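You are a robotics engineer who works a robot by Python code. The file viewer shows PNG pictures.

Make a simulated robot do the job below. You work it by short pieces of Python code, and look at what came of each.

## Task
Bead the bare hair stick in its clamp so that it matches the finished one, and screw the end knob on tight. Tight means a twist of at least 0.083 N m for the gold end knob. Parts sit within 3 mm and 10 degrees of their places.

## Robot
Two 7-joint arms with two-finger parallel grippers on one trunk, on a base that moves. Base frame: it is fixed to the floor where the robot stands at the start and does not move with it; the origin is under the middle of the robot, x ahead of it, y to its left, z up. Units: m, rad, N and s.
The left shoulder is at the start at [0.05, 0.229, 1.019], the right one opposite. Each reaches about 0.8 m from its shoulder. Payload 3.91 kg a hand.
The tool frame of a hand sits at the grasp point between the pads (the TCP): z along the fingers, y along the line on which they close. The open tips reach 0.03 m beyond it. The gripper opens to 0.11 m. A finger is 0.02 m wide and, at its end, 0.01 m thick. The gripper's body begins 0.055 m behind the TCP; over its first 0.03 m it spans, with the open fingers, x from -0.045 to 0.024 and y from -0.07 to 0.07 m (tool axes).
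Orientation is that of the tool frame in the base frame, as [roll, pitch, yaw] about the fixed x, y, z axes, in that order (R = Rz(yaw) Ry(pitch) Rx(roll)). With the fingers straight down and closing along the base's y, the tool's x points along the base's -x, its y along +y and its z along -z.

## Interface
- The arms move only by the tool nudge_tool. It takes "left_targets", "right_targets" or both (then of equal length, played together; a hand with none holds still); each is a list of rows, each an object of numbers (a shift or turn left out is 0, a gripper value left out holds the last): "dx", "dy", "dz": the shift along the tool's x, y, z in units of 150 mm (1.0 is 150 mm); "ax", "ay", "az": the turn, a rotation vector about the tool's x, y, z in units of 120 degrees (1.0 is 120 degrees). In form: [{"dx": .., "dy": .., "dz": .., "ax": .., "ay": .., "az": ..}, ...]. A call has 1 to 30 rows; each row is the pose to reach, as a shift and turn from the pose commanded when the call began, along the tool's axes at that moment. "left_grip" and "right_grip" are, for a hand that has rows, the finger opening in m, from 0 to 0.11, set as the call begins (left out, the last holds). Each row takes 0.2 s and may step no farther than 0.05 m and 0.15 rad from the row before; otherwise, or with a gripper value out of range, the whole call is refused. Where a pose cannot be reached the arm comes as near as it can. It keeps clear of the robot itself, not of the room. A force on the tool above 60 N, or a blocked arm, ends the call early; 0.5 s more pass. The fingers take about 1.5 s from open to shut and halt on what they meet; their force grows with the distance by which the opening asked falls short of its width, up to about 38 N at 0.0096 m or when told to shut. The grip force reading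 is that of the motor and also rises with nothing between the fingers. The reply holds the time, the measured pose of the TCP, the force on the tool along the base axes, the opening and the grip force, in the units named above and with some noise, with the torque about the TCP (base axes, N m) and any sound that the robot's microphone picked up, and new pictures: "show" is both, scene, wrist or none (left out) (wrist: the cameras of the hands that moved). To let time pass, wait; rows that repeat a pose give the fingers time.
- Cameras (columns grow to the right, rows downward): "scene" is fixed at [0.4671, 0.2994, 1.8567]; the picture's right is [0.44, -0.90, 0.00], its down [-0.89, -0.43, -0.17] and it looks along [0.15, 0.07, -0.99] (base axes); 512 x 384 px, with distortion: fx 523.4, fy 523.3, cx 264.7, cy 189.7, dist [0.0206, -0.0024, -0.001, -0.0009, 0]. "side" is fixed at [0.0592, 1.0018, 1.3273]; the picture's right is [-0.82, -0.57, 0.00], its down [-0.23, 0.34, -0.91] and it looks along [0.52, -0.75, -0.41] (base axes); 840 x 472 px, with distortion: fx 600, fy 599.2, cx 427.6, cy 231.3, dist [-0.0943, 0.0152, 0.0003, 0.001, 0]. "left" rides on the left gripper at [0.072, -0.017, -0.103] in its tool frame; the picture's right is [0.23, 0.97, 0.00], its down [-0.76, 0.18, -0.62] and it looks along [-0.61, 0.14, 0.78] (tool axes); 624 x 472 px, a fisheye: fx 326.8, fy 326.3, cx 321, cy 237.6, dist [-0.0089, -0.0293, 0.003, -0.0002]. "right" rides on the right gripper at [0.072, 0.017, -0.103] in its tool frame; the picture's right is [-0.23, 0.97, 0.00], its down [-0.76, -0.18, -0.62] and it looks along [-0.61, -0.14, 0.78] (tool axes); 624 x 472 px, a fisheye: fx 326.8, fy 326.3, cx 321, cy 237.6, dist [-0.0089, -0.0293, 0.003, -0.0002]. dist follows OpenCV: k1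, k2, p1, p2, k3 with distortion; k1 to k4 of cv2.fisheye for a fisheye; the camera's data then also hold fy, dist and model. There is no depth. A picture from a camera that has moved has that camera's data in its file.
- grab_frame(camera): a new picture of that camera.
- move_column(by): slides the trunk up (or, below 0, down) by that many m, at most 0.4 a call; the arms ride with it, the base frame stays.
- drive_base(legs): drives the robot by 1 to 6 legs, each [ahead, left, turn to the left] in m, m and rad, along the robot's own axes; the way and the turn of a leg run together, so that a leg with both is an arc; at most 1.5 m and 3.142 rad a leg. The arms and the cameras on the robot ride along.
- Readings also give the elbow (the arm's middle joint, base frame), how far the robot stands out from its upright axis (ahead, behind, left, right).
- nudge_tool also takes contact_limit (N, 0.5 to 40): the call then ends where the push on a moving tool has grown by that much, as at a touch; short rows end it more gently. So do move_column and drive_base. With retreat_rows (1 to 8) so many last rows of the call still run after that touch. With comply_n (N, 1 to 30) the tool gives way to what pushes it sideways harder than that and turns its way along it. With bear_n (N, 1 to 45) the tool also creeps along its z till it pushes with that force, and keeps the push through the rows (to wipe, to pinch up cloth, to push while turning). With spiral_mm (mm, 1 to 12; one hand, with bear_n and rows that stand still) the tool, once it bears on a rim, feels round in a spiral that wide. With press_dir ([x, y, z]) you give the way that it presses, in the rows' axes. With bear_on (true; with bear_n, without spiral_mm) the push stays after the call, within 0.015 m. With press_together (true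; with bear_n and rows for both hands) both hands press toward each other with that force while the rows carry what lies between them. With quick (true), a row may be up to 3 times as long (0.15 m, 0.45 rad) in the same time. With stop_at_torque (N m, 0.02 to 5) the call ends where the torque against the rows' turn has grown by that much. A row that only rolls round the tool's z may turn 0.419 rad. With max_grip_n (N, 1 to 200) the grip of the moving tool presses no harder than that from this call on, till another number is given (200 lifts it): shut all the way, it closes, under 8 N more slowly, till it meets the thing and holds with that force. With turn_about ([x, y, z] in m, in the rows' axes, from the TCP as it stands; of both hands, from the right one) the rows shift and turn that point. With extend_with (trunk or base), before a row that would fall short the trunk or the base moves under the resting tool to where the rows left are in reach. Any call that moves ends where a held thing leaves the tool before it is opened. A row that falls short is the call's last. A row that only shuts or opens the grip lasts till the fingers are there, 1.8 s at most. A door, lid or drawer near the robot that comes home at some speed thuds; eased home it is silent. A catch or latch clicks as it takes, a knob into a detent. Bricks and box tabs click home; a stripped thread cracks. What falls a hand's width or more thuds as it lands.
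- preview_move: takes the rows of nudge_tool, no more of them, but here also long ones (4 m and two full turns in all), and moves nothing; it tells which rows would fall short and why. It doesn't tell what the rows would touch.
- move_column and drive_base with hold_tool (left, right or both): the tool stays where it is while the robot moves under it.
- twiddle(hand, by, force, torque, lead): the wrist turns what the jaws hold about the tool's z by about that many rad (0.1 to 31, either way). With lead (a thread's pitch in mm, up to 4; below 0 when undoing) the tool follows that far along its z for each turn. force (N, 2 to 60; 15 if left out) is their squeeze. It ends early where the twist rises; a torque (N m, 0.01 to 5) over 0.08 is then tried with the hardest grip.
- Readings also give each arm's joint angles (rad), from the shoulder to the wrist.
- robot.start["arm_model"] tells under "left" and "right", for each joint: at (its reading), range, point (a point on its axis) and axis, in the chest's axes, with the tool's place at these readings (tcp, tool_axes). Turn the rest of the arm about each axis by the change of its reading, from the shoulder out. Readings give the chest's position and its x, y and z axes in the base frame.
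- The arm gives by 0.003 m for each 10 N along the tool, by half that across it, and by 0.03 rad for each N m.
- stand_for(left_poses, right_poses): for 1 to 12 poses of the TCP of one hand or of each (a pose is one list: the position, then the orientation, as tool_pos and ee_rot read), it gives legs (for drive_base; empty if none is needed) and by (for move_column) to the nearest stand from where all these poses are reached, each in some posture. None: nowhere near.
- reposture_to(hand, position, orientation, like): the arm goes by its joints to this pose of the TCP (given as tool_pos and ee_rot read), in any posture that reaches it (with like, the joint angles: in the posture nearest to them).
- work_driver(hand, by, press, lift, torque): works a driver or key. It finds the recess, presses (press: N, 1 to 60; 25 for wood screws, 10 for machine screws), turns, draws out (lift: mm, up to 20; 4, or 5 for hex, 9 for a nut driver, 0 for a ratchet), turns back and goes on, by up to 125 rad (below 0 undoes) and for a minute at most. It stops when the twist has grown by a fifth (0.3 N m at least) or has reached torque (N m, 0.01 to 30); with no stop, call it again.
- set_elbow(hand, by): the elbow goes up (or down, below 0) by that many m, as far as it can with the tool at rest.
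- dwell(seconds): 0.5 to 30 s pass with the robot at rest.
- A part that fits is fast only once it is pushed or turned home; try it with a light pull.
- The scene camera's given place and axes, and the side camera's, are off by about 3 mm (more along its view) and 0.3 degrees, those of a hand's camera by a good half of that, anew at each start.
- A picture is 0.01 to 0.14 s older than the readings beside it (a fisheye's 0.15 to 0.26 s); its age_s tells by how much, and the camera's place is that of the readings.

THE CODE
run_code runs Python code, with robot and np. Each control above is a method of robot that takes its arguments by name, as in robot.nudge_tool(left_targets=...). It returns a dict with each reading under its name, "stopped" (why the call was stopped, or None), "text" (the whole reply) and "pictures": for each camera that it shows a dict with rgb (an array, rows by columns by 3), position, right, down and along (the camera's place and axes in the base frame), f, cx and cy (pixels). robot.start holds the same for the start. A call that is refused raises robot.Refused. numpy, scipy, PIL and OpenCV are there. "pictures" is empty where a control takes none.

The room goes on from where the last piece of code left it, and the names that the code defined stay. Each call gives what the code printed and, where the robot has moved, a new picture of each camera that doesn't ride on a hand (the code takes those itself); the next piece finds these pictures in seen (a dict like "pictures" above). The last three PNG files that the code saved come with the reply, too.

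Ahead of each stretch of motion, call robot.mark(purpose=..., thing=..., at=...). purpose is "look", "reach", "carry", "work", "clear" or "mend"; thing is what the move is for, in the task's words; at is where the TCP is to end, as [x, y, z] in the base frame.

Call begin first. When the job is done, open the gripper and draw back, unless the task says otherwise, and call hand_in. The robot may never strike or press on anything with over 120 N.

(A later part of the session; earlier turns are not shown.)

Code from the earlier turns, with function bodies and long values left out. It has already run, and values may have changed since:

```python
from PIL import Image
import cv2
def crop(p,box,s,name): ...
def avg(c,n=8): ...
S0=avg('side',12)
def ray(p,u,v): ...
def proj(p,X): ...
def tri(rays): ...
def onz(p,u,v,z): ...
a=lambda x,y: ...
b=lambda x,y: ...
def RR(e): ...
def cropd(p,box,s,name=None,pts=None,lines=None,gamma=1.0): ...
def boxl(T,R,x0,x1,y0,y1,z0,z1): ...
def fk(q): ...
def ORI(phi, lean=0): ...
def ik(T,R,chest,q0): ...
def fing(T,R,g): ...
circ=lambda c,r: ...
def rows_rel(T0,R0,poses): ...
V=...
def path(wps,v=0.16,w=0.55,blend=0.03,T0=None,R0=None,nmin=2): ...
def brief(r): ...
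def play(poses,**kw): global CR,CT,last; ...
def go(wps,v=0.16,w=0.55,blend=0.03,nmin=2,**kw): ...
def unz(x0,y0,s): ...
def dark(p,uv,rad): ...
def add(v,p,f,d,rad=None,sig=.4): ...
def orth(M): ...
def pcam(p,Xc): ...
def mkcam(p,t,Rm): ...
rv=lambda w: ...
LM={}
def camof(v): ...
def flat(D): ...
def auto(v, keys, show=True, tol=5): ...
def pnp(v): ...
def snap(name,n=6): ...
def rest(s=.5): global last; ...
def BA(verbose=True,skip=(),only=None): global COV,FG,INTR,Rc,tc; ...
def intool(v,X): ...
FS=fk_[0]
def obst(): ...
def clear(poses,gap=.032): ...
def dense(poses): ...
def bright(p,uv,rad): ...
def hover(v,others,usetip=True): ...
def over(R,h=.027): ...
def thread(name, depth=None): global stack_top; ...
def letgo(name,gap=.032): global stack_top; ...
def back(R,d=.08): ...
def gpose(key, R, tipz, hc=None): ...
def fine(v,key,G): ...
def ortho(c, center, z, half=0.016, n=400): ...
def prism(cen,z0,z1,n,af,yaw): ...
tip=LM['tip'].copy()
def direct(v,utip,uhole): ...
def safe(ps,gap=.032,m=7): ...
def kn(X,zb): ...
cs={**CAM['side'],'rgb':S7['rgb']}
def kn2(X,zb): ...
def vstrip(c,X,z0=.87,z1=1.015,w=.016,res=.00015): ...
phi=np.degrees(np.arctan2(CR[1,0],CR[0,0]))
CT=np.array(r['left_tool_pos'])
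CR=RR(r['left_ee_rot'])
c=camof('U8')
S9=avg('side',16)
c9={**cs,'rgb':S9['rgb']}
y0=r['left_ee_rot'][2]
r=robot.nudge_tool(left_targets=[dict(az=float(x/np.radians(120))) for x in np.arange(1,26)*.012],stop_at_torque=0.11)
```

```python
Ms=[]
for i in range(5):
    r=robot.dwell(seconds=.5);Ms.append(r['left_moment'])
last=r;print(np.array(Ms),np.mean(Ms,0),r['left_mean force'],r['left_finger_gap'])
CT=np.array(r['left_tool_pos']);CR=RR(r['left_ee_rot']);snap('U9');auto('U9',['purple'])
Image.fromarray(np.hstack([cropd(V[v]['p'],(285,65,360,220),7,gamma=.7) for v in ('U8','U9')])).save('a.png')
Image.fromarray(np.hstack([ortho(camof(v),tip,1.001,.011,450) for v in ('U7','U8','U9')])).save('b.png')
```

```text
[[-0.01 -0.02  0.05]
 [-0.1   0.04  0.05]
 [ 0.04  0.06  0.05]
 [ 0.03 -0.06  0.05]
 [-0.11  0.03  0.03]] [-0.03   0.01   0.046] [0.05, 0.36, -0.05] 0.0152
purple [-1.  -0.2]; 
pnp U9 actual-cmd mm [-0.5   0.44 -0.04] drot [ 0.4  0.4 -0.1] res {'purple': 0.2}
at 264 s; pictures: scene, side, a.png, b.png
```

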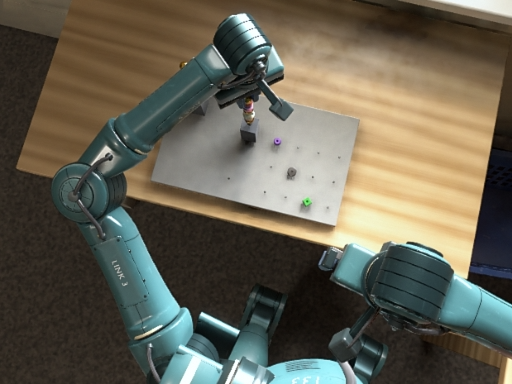

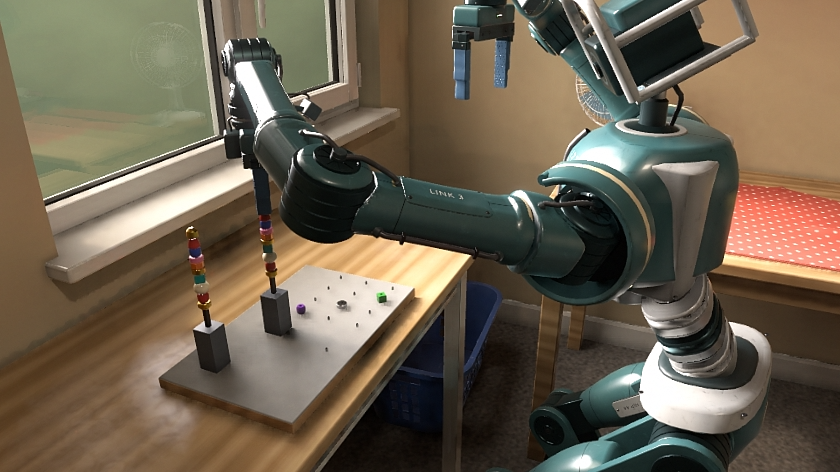

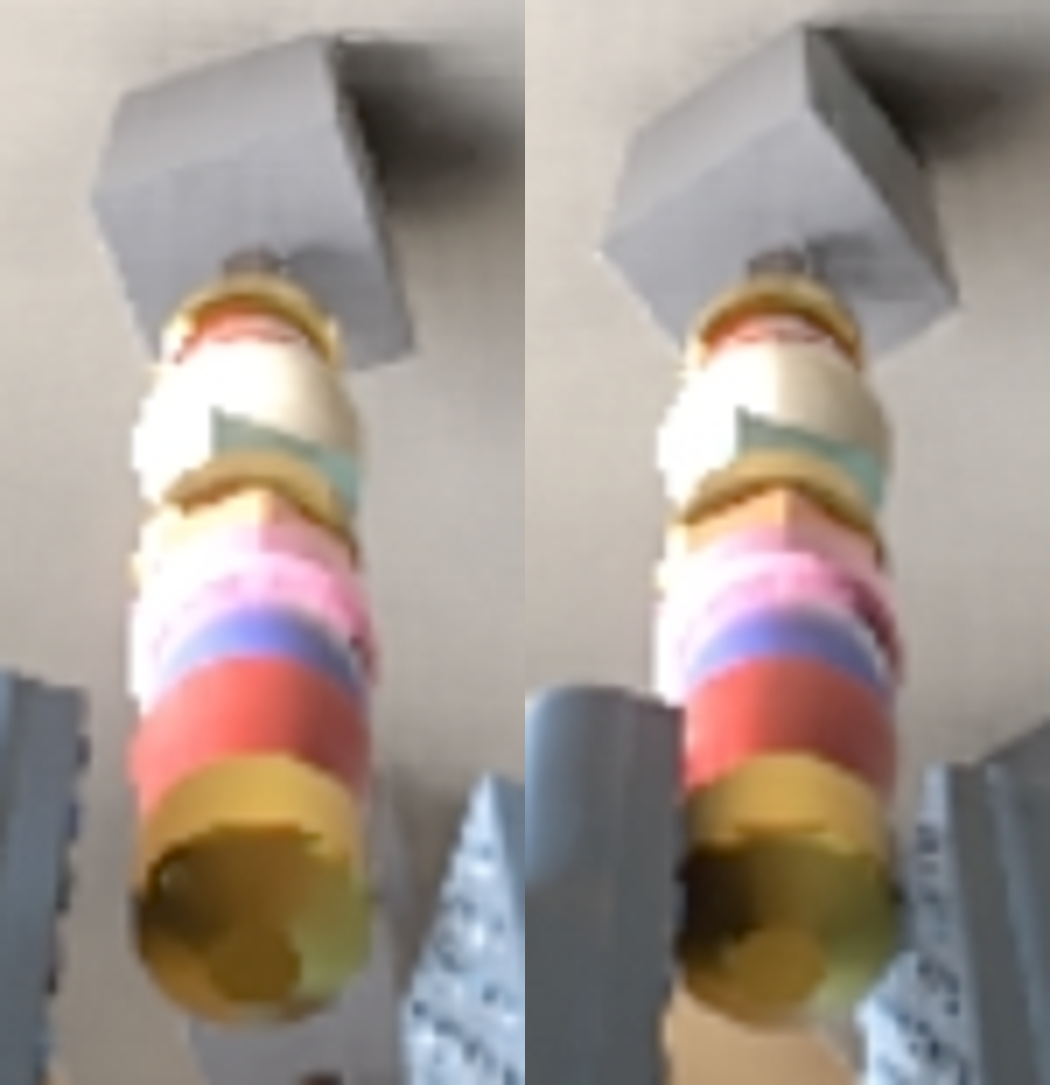

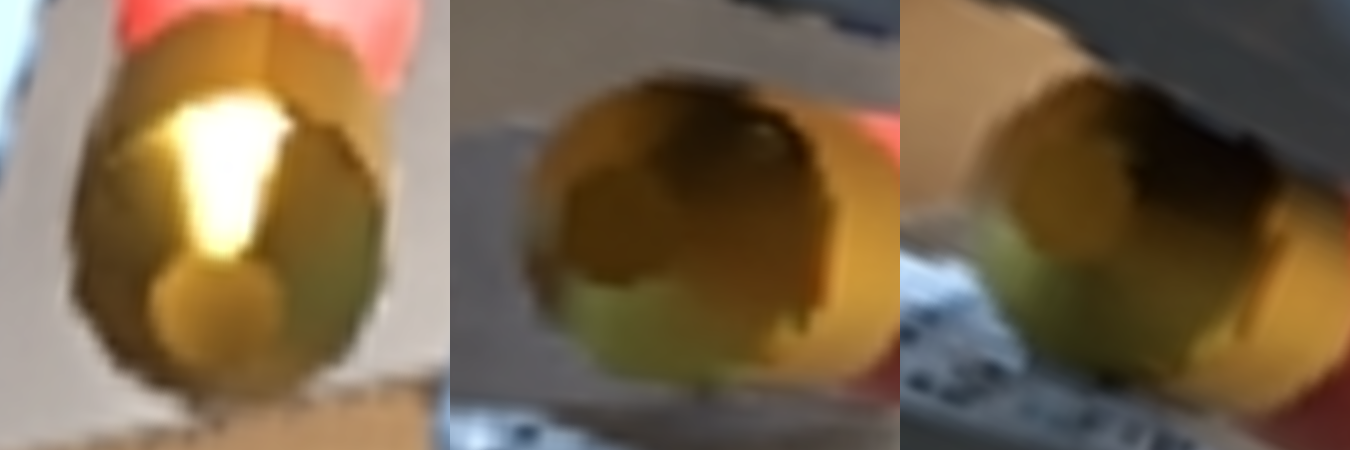

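```python
y1=last['left_ee_rot'][2]
r=robot.nudge_tool(left_targets=[dict(az=float(x/np.radians(120))) for x in np.arange(1,13)*.01],stop_at_torque=0.07)
print(r['stopped'],r['left_moment'],'turned',y1-r['left_ee_rot'][2],[ (k,r[k]) for k in r if 'sound' in k or 'heard' in k])
Ms=[r['left_moment']]
for i in range(3):
    r=robot.dwell(seconds=.5);Ms.append(r['left_moment'])
last=r;print(np.array(Ms),np.mean(Ms,0),r['left_mean force'],r['left_finger_gap'],r['left_ee_rot'])
CT=np.array(r['left_tool_pos']);CR=RR(r['left_ee_rot']);snap('U10');auto('U10',['purple'])
Image.fromarray(np.hstack([cropd(V[v]['p'],(285,65,360,220),7,gamma=.7) for v in ('U9','U10')])).save('a.png')
S10=avg('side',16);c10={**cs,'rgb':S10['rgb']}
Image.fromarray(np.hstack([vstrip(c9,FS,.84,.97,res=.00013),vstrip({**cs,'rgb':S0['rgb']},tip,.84,.97,res=.00013),vstrip(c9,tip,.84,.97,res=.00013),vstrip(c10,tip,.84,.97,res=.00013)])).save('b.png')
cropd(V['O1']['p'],(415,80,485,140),12,'c.png',gamma=.8)
```

```text
None [-0.06, 0.06, 0.08] turned 0.11699999999999999 []
[[-0.06  0.06  0.08]
 [-0.06  0.08  0.06]
 [ 0.06  0.04  0.06]
 [ 0.03 -0.05  0.05]] [-0.0075  0.0325  0.0625] [-0.1, 0.07, 0.24] 0.0152 [3.14, 0.008, -2.342]
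purple [-0.9  0.2]; 
pnp U10 actual-cmd mm [-0.61  0.19 -0.06] drot [ 0.2  0.5 -0.1] res {'purple': 0.2}
at 268 s; pictures: scene, side, a.png, b.png, c.png
```

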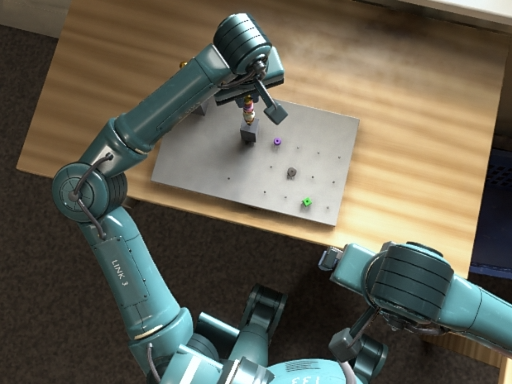

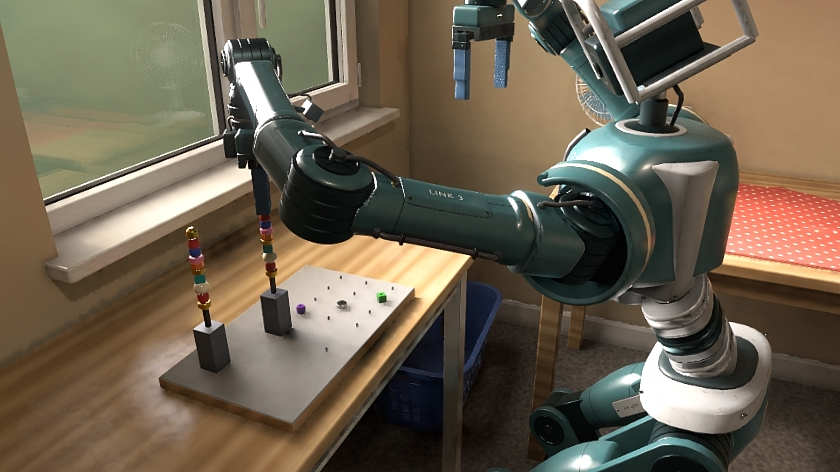

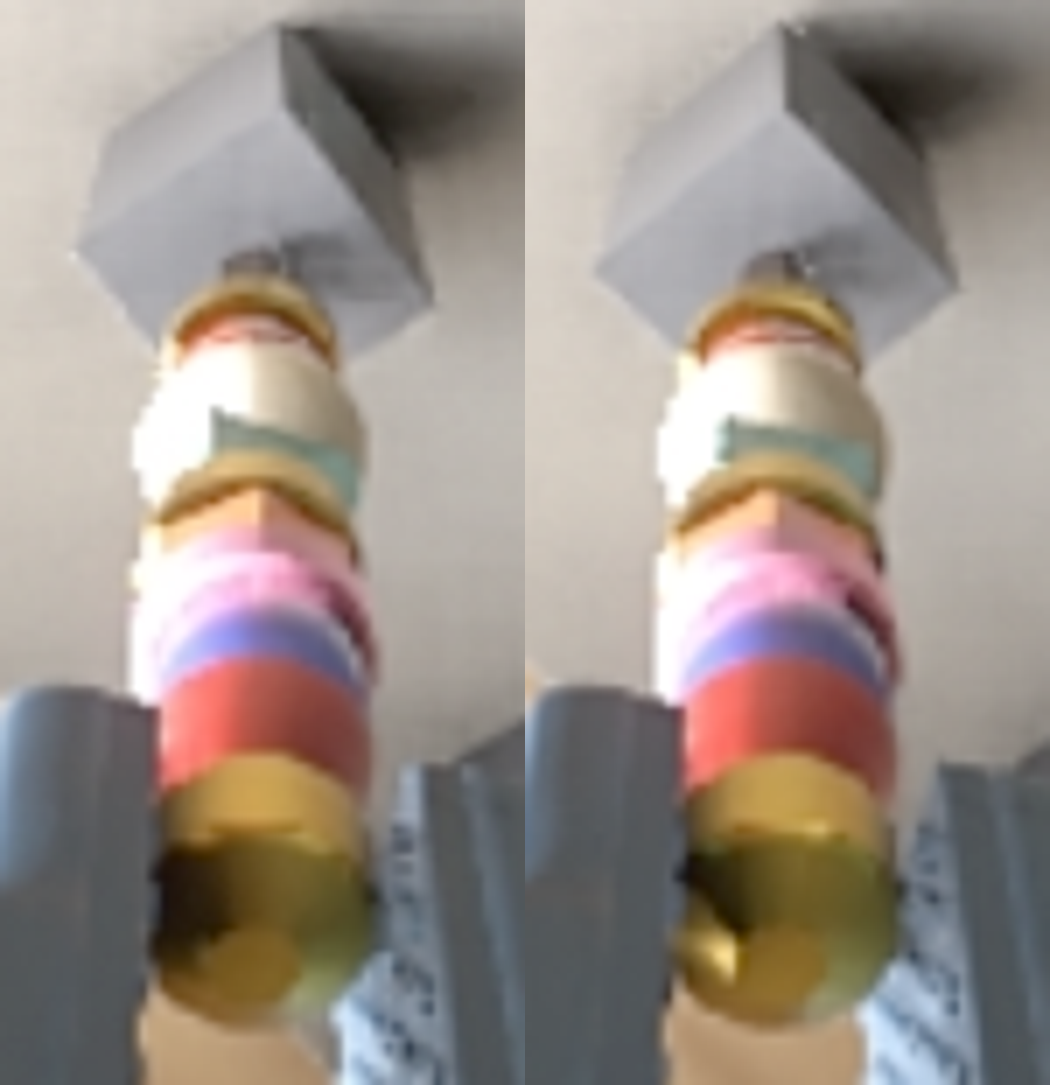

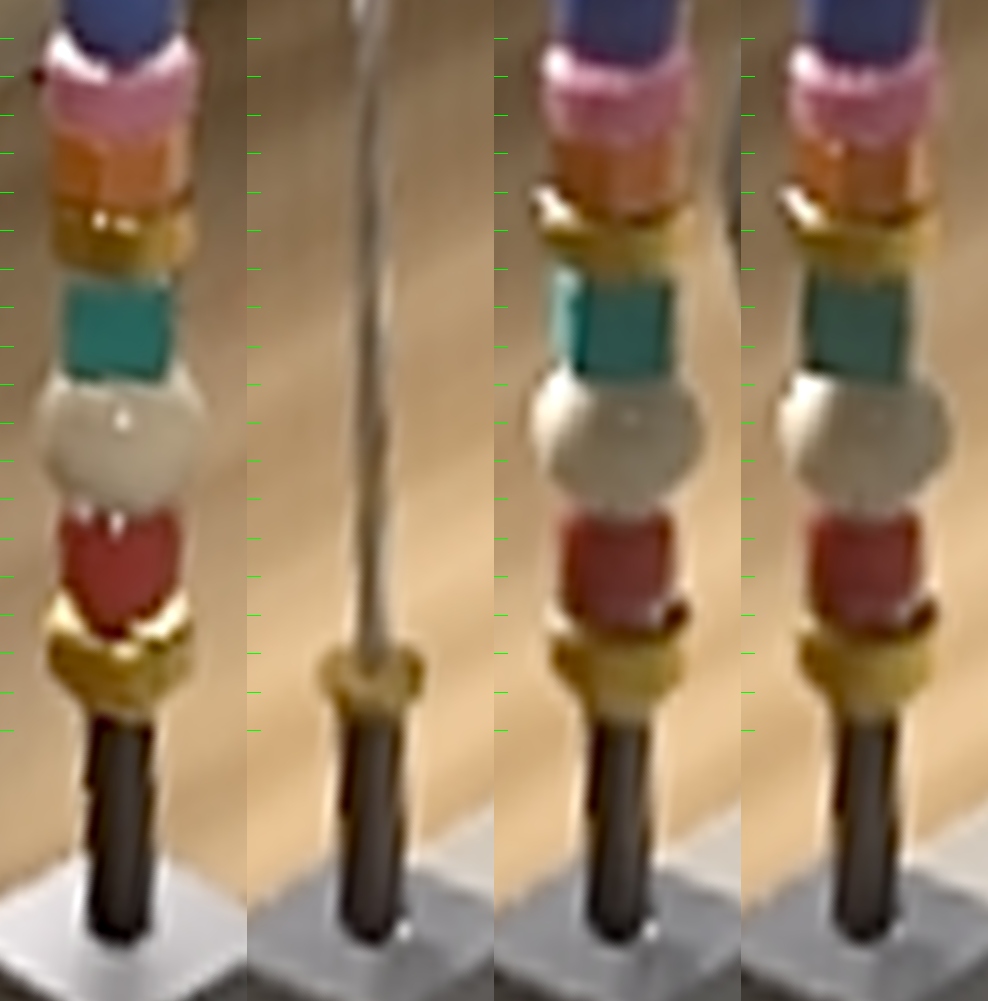

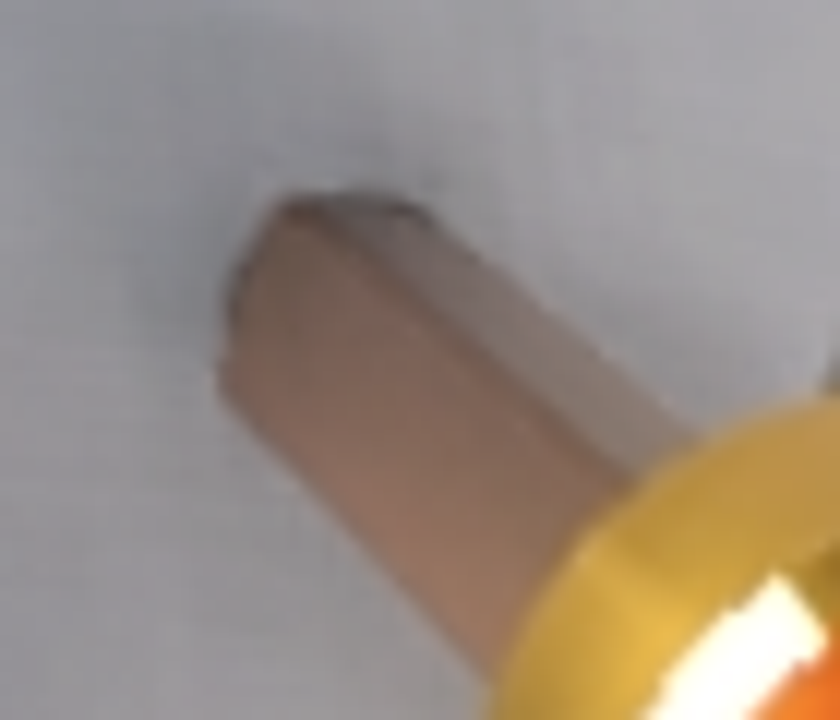

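```python
def twist(n,step,lim,name,nd=3):
    global last,CT,CR
    y1=last['left_ee_rot'][2]
    r=robot.nudge_tool(left_targets=[dict(az=float(x/np.radians(120))) for x in np.arange(1,n+1)*step],stop_at_torque=lim)
    print(r['stopped'],r['left_moment'],'turned',(y1-r['left_ee_rot'][2]+np.pi)%(2*np.pi)-np.pi,[(k,r[k]) for k in r if k not in robot.start])
    Ms=[r['left_moment']]
    for i in range(nd):
        r=robot.dwell(seconds=.5);Ms.append(r['left_moment'])
    last=r;print(np.array(Ms),np.mean(Ms,0),r['left_mean force'],r['left_finger_gap'],r['left_ee_rot'],r['left_joint angles'])
    CT=np.array(r['left_tool_pos']);CR=RR(r['left_ee_rot']);snap(name);auto(name,['purple'])
twist(15,.02,.07,'U11')
Image.fromarray(np.hstack([cropd(V[v]['p'],(285,65,360,220),7,gamma=.7) for v in ('U10','U11')])).save('a.png')
S11=avg('side',16);c11={**cs,'rgb':S11['rgb']}
Image.fromarray(np.hstack([vstrip(c9,FS,.84,1.01,res=.00016),vstrip({**cs,'rgb':S0['rgb']},tip,.84,1.01,res=.00016),vstrip(c10,tip,.84,1.01,res=.00016),vstrip(c11,tip,.84,1.01,res=.00016)])).save('b.png')
```

```text
None [-0.05, 0.03, 0.07] turned 0.2999999999999998 [("left joints allow a turn about the tool's z of", [0.873, -5.236])]
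[[-0.05  0.03  0.07]
 [-0.08 -0.01  0.03]
 [-0.02 -0.04  0.03]
 [ 0.01  0.    0.04]] [-0.035  -0.005   0.0425] [0.26, -0.02, 0.32] 0.0146 [3.137, 0.009, -2.644] [2.068, 0.904, -1.703, 1.405, -1.316, 1.874, -2.128]
purple [-0.7  0.4]; 
pnp U11 actual-cmd mm [-0.49  0.19 -0.09] drot [ 0.2  0.4 -0.1] res {'purple': 0.2}
at 273 s; pictures: scene, side, a.png, b.png
```

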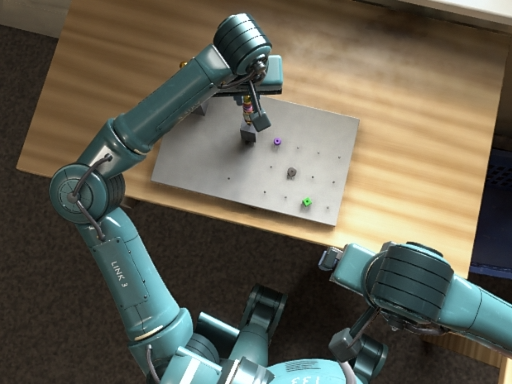

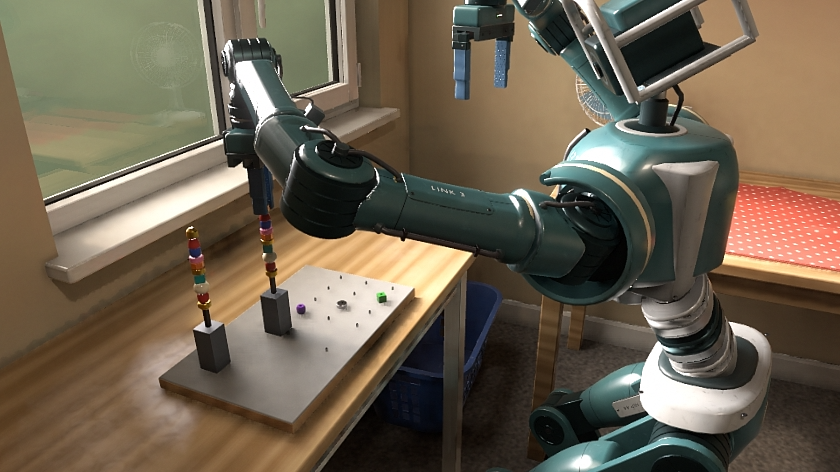

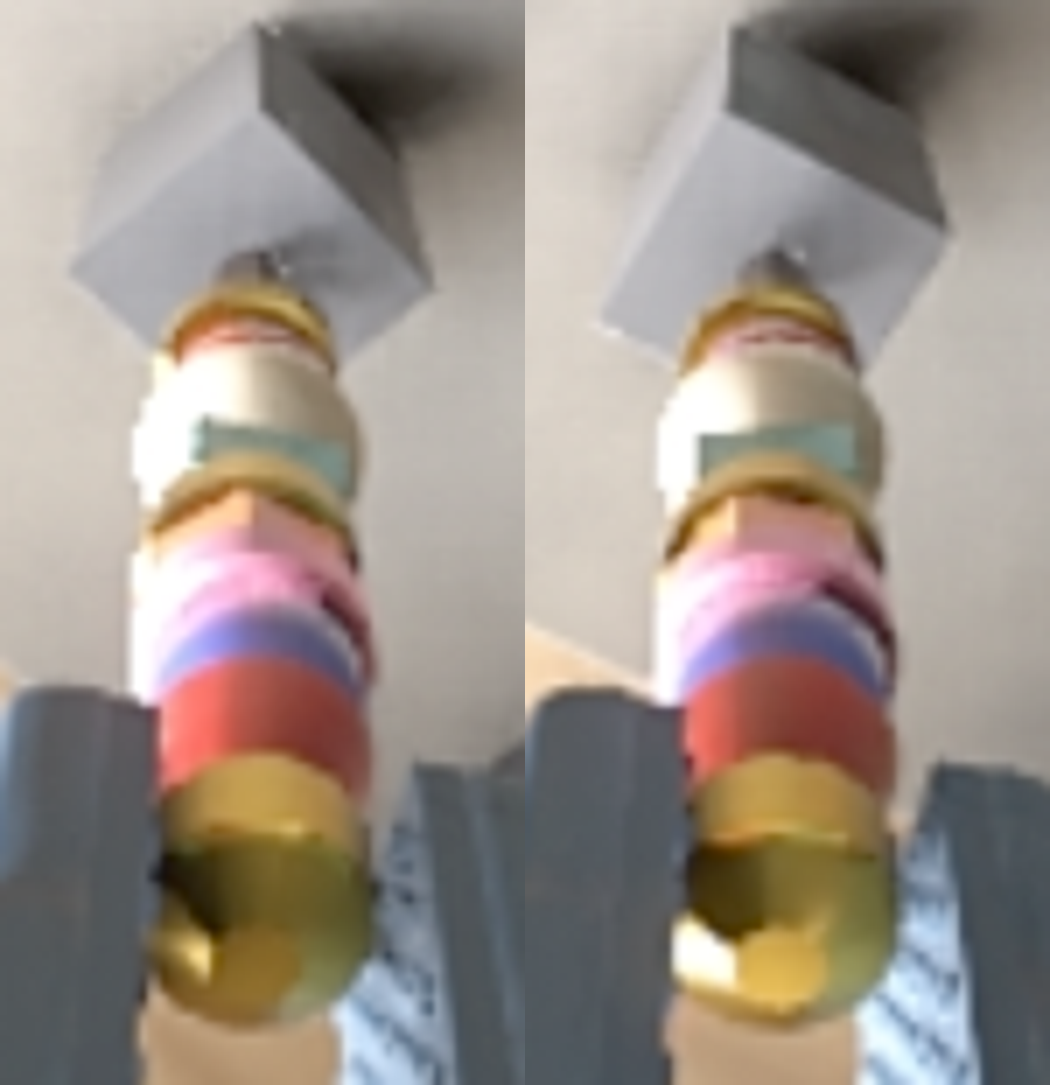

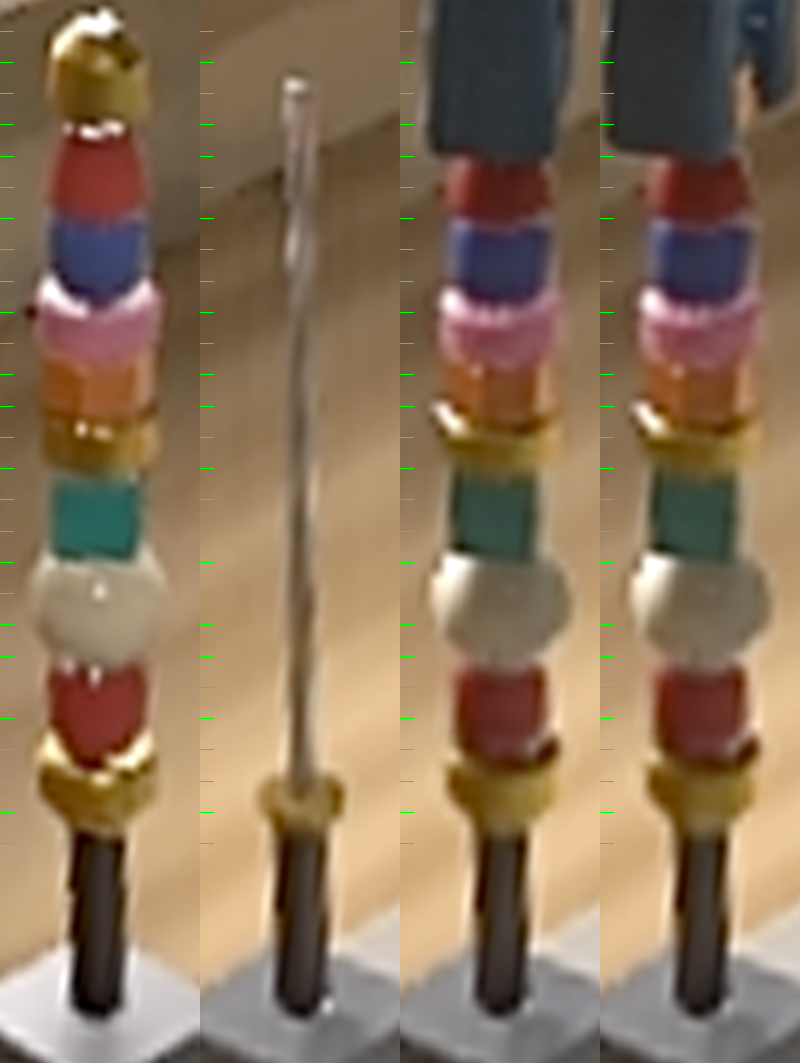

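```python
ims=[]
for v in ('U8','U9','U10','U11'):
    rgb=V[v]['p']['rgb'].astype(np.float32)[166:218,298:344]
    ims.append(cv2.resize(rgb,None,fx=7.5,fy=7.5,interpolation=cv2.INTER_LANCZOS4))
top_=np.hstack([np.clip(255*(np.clip(i,0,255)/200)**.6,0,255) for i in ims])
hue=np.hstack([np.clip((i[...,1]-i[...,2])/(i[...,1]+i[...,2]+10)*500,0,255) for i in ims])
Image.fromarray(np.vstack([top_,np.dstack([hue]*3)]).astype(np.uint8)).save('a.png')
for v in ('U8','U9','U10','U11'):
    rgb=V[v]['p']['rgb'].astype(float);h=(rgb[...,1]-rgb[...,2]);e=[]
    for x in range(310,334):
        col=h[166:182,x];lo_=col[:3].mean();hi_=col.max();e.append(166+np.clip((hi_-col[:col.argmax()])/(hi_-lo_),0,1).sum()-.5)
    print(v,np.round(np.diff(e),1))
```

```text
U8 [-0.5 -0.4 -0.5 -0.5 -0.4 -0.2 -0.2 -0.2  0.  -0.1  0.1 -0.1  0.1 -0.
 -0.   0.3  0.4  0.5  0.6  0.4  0.5  0.4  0.6]
U9 [-0.6 -0.4 -0.5 -0.4 -0.4 -0.5 -0.2 -0.1 -0.1 -0.2  0.1 -0.1  0.1  0.1
  0.1  0.3  0.4  0.4  0.5  0.3  0.5  0.5  0.4]
U10 [-0.8 -0.7 -0.7 -0.3 -0.3 -0.2 -0.1 -0.2 -0.1 -0.1  0.2  0.  -0.   0.3
  0.2  0.4  0.3  0.2  0.3  0.4  0.4  0.4  0.8]
U11 [-0.6 -0.5 -0.3 -0.2 -0.3 -0.3 -0.2 -0.1 -0.1 -0.1  0.1  0.1  0.3  0.2
 -0.  -0.1  0.2  0.2  0.4  0.5  0.7  0.5  0.5]
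at 273 s; pictures: a.png
```

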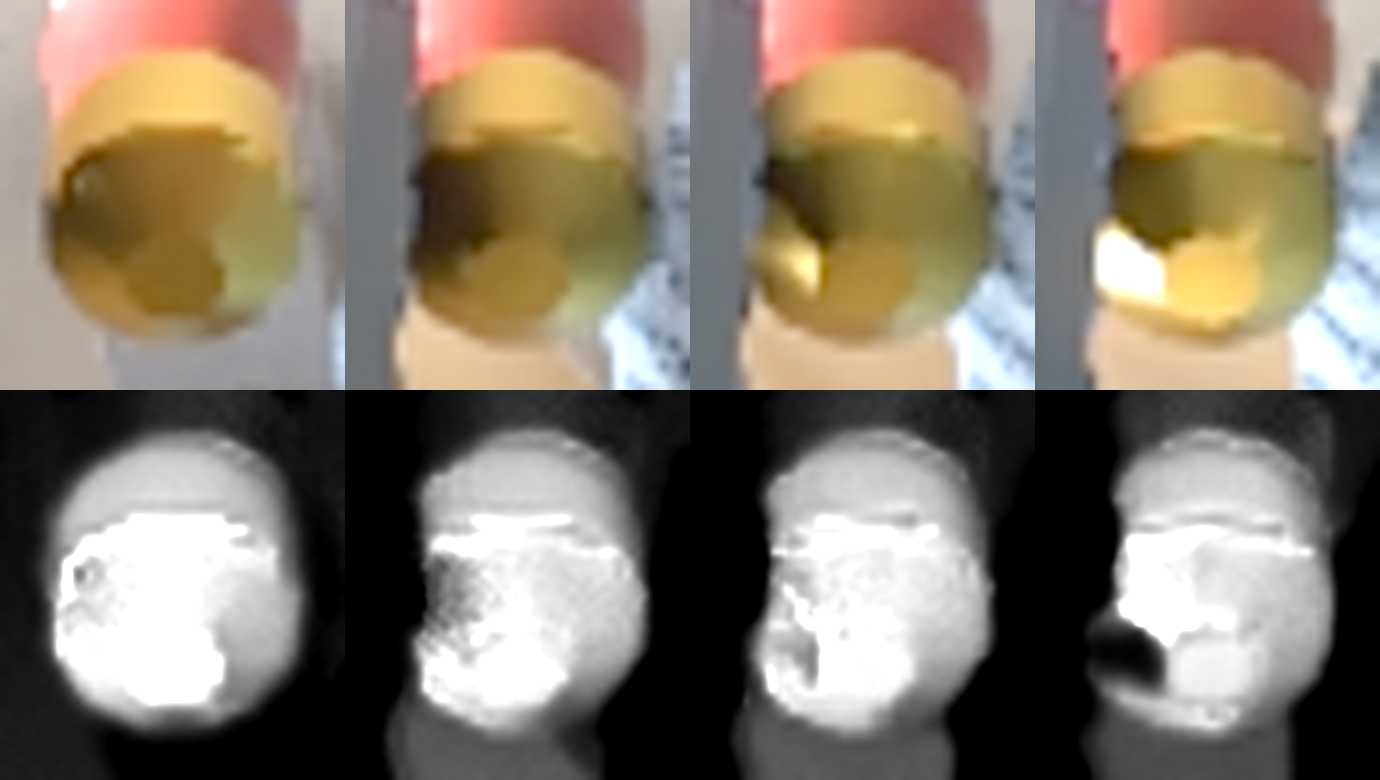

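```python
r=robot.nudge_tool(left_targets=[dict(dz=0.0)],left_grip=0.0,max_grip_n=200);last=r
print(r['left_moment'],r['left_finger_gap'],r['left_grasp_force'])
twist(9,.04,.085,'U12',nd=1)
v='U12';rgb=V[v]['p']['rgb'].astype(float);h=(rgb[...,1]-rgb[...,2]);e=[]
for x in range(310,334):
    col=h[166:182,x];lo_=col[:3].mean();hi_=col.max();e.append(166+np.clip((hi_-col[:col.argmax()])/(hi_-lo_),0,1).sum()-.5)
print(v,np.round(np.diff(e),1))
Image.fromarray(np.hstack([cropd(V[v]['p'],(285,65,360,220),7,gamma=.7) for v in ('U11','U12')])).save('a.png')
Image.fromarray(np.vstack([np.hstack([ortho(camof(v),X_,z_,.013,420) for v,X_ in (('U11',tip),('U12',tip),('N4',FS))]) for z_ in (.924,.946)])).save('c.png')
```

```text
[-0.05, 0.01, 0.07] 0.0146 23.9
None [-0.09, 0.02, 0.12] turned 0.35299999999999976 [("left joints allow a turn about the tool's z of", [0.524, -5.585])]
[[-0.09  0.02  0.12]
 [-0.06  0.01  0.1 ]] [-0.075  0.015  0.11 ] [-0.05, 0.07, 0.08] 0.0146 [3.135, 0.008, -2.997] [2.046, 0.908, -1.667, 1.407, -1.333, 1.887, -2.478]
purple [-0.4  0.1]; 
pnp U12 actual-cmd mm [-0.12  0.23 -0.05] drot [ 0.2  0.1 -0. ] res {'purple': 0.1}
U12 [-0.7 -0.4 -0.4 -0.4 -0.4 -0.1 -0.  -0.  -0.  -0.  -0.  -0.1  0.1  0.2
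  0.3  0.3  0.3  0.2  0.5  0.4  0.4  0.5  0.5]
at 278 s; pictures: scene, side, a.png, c.png
```

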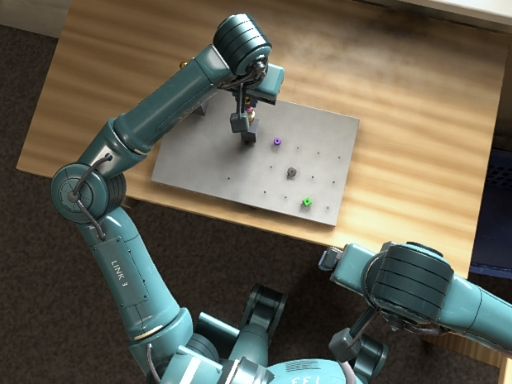

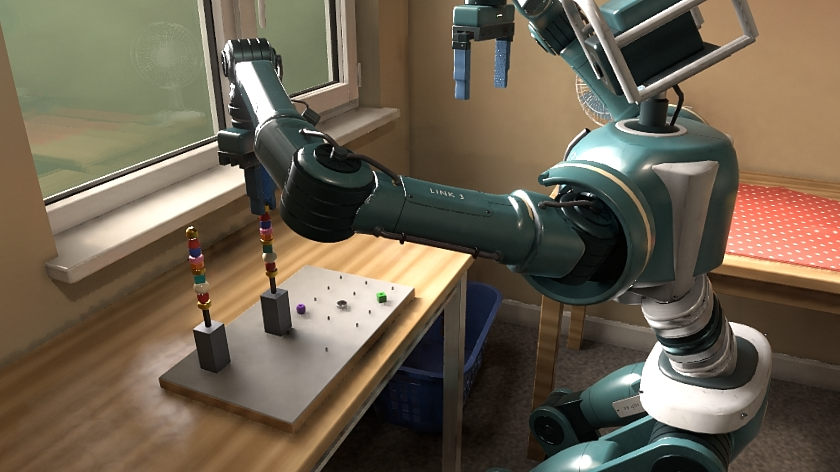

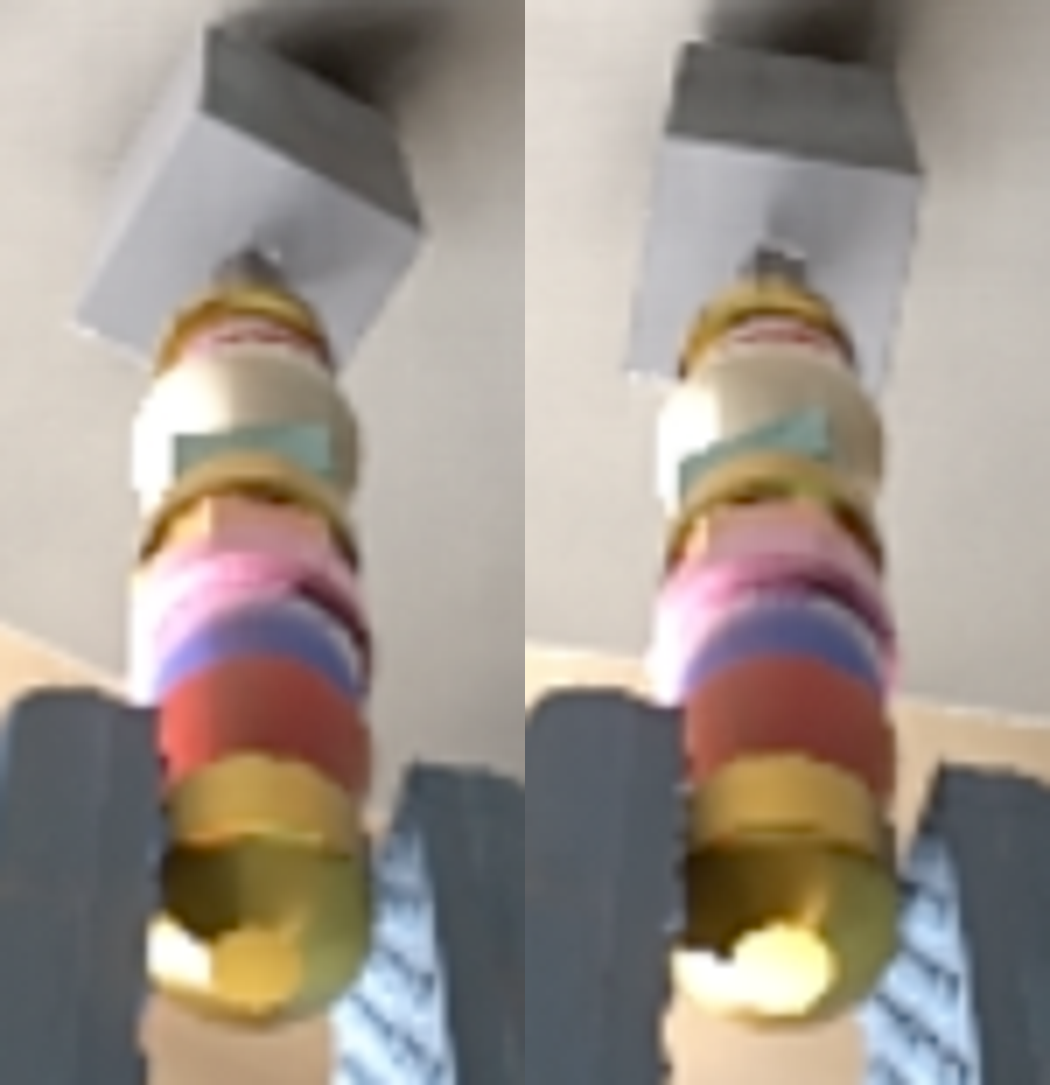

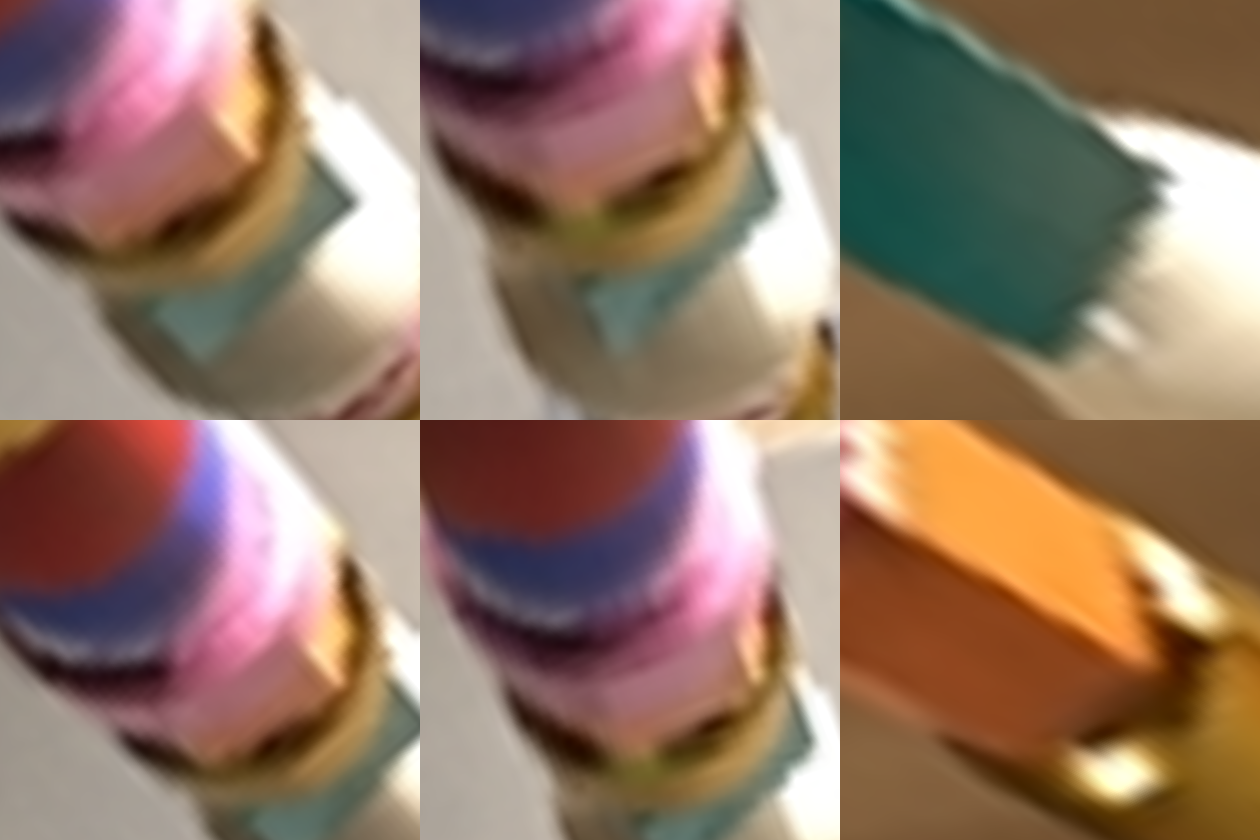

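```python
print(last['left_grasp_force'])
for i in range(2):
    last=robot.dwell(seconds=.5);print(last['left_moment'],last['left_grasp_force'])
r=robot.nudge_tool(left_targets=[dict(az=float(-x/np.radians(120))) for x in (.03,.08,.14,.19,.225)])
print(r['left_moment'],r['left_wrist_force'],r['left_ee_rot'],r['stopped'])
last=robot.dwell(seconds=.5);print(last['left_moment'])
CT=np.array(last['left_tool_pos']);CR=RR(last['left_ee_rot']);snap('U13');auto('U13',['purple'])
Image.fromarray(np.hstack([cropd(V[v]['p'],(285,65,360,220),7,gamma=.7) for v in ('U12','U13')])).save('a.png')
Image.fromarray(np.vstack([np.hstack([ortho(camof(v),X_,z_,.013,420) for v,X_ in (('U13',tip),('U13',FS),('N4',FS))]) for z_ in (.924,.946)])).save('c.png')
```

```text
25.2
[-0.02, 0.04, 0.04] 25.3
[-0.1, -0.06, 0.1] 25.1
[-0.03, 0.01, 0.01] [0.6, 0.5, 0.0] [3.14, 0.006, -2.778] None
[0.02, -0.01, -0.01]
purple [-0.8  0.3]; 
pnp U13 actual-cmd mm [-0.4   0.36 -0.09] drot [ 0.3  0.3 -0.1] res {'purple': 0.2}
at 281 s; pictures: scene, side, a.png, c.png
```

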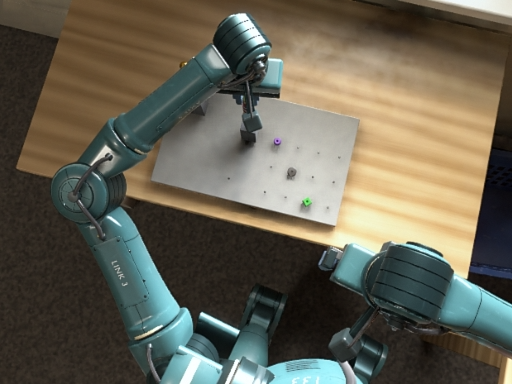

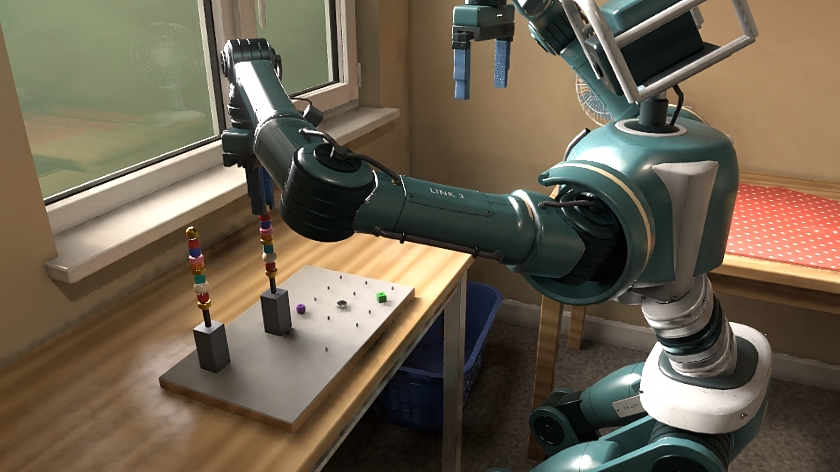

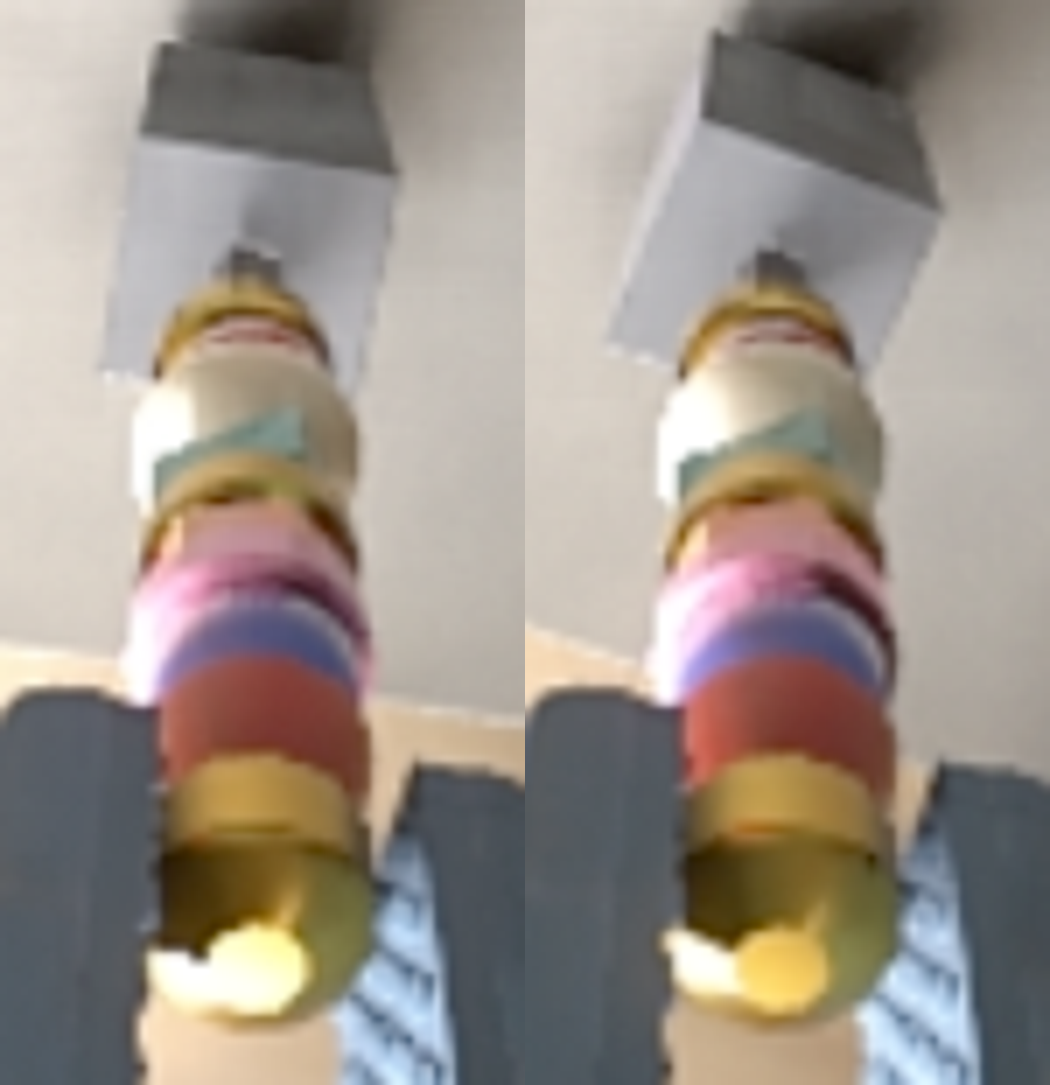

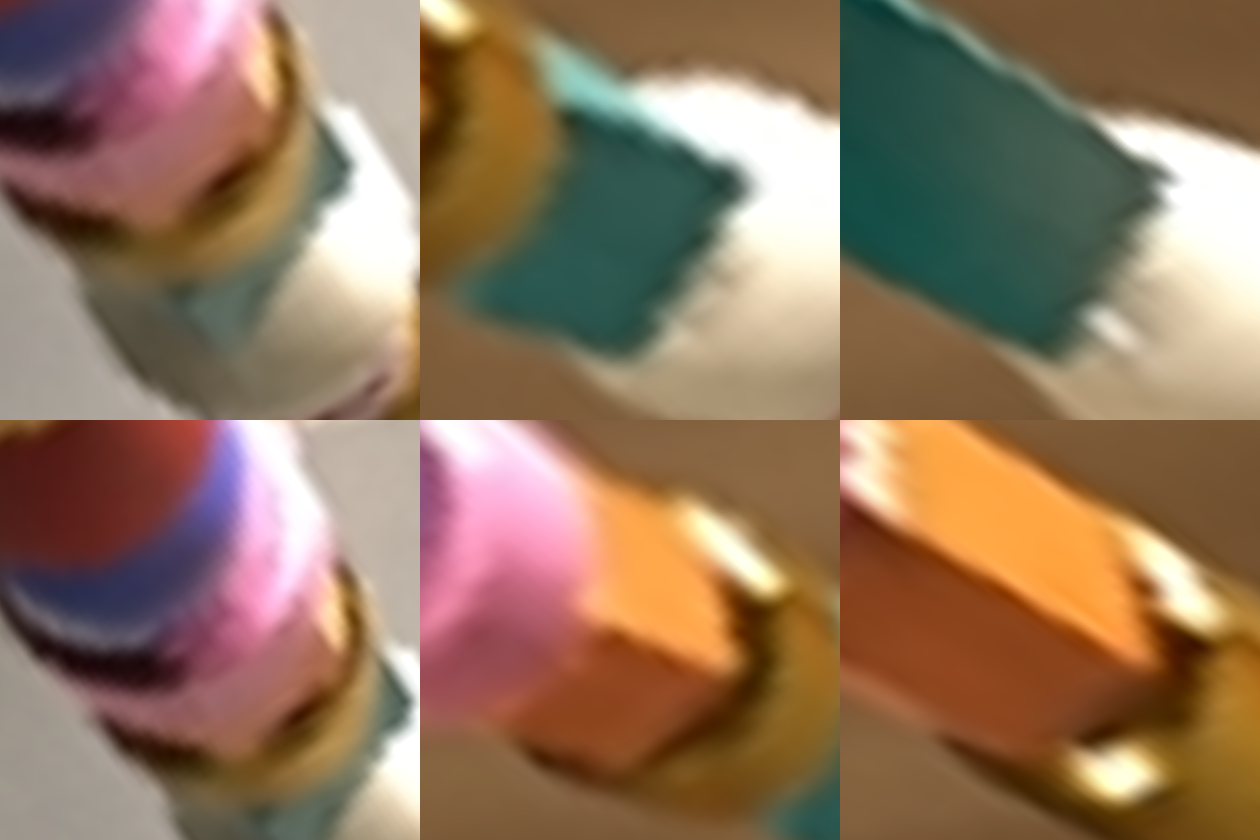

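```python
CT=V['U13']['Tb'].copy()
END=back(CR,.15)+[0,0,.025]
robot.mark(purpose="clear",thing="gold end knob",at=END.tolist())
play([(CT,CR)],left_grip=.04)
stack_top=1.01
play(safe(path([(END,ORI(201,-10))]),.04))
rest()
snap('Z');SZ=avg('side',16);cz={**cs,'rgb':SZ['rgb']};CZ=avg('scene',6)
Image.fromarray(np.hstack([vstrip(cz,FS,.84,1.015,res=.00017),vstrip(cz,tip,.84,1.015,res=.00017),vstrip(cs,tip,.84,1.015,res=.00017)])).save('b.png')
cropd(camof('Z'),(100,40,520,330),3,'a.png',pts=[LM[k] for k in ('purple','green','silver')])
cropd(CZ,(140,50,370,235),5,'c.png')
```

```text
t 281.4 pos [0.7323, 0.4583, 1.0213] cmd [0.7319 0.4586 1.0211] rot err [0. 0. 0.] F [-0.1, -0.4, 0.5] M [-0.01, 0.02, 0.0] gap 0.0397 grip 0.1 elbow [0.4754, 0.5826, 1.1103] q [2.047, 0.906, -1.672, 1.403, -1.33, 1.888, -2.262] stopped None
   left_mean force [0.15, 0.22, -0.13]
   right_mean force [0.47, 0.14, -0.21]
   left joints allow a turn about the tool's z of [0.698, -5.411]
{'f1': (9.1, 'bare'), 'f2': (8.9, 'bare'), 'body': (69.1, 'bare'), 'mid': (69.1, 'bare'), 'cam': (116.8, 'bare'), 'stalk': (122.4, 'bare'), 'wrist': (119.1, 'bare')}
t 283.2 pos [0.5909, 0.4074, 1.0463] cmd [0.5917 0.4054 1.0461] rot err [ 0.0035  0.0008 -0.0033] F [-0.4, 0.1, 0.7] M [0.01, 0.0, 0.03] gap 0.0397 grip 0.0 elbow [0.405, 0.624, 1.1119] q [2.255, 1.134, -1.585, 2.066, -1.185, 1.915, -1.805] stopped None
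   left joints allow a turn about the tool's z of [1.222, -4.887]
t 283.7 pos [0.5912, 0.4075, 1.0463] cmd [0.5917 0.4054 1.0461] rot err [ 0.0028  0.0027 -0.0033] F [-0.3, -0.5, -0.1] M [-0.03, -0.03, 0.01] gap 0.0397 grip 0.1 elbow [0.405, 0.624, 1.1119] q [2.255, 1.133, -1.585, 2.063, -1.185, 1.916, -1.805] stopped None
   left_mean force [-0.07, -0.02, 0.26]
   right_mean force [0.06, -0.26, 0.2]
at 284 s; pictures: scene, side, b.png, a.png, c.png
```

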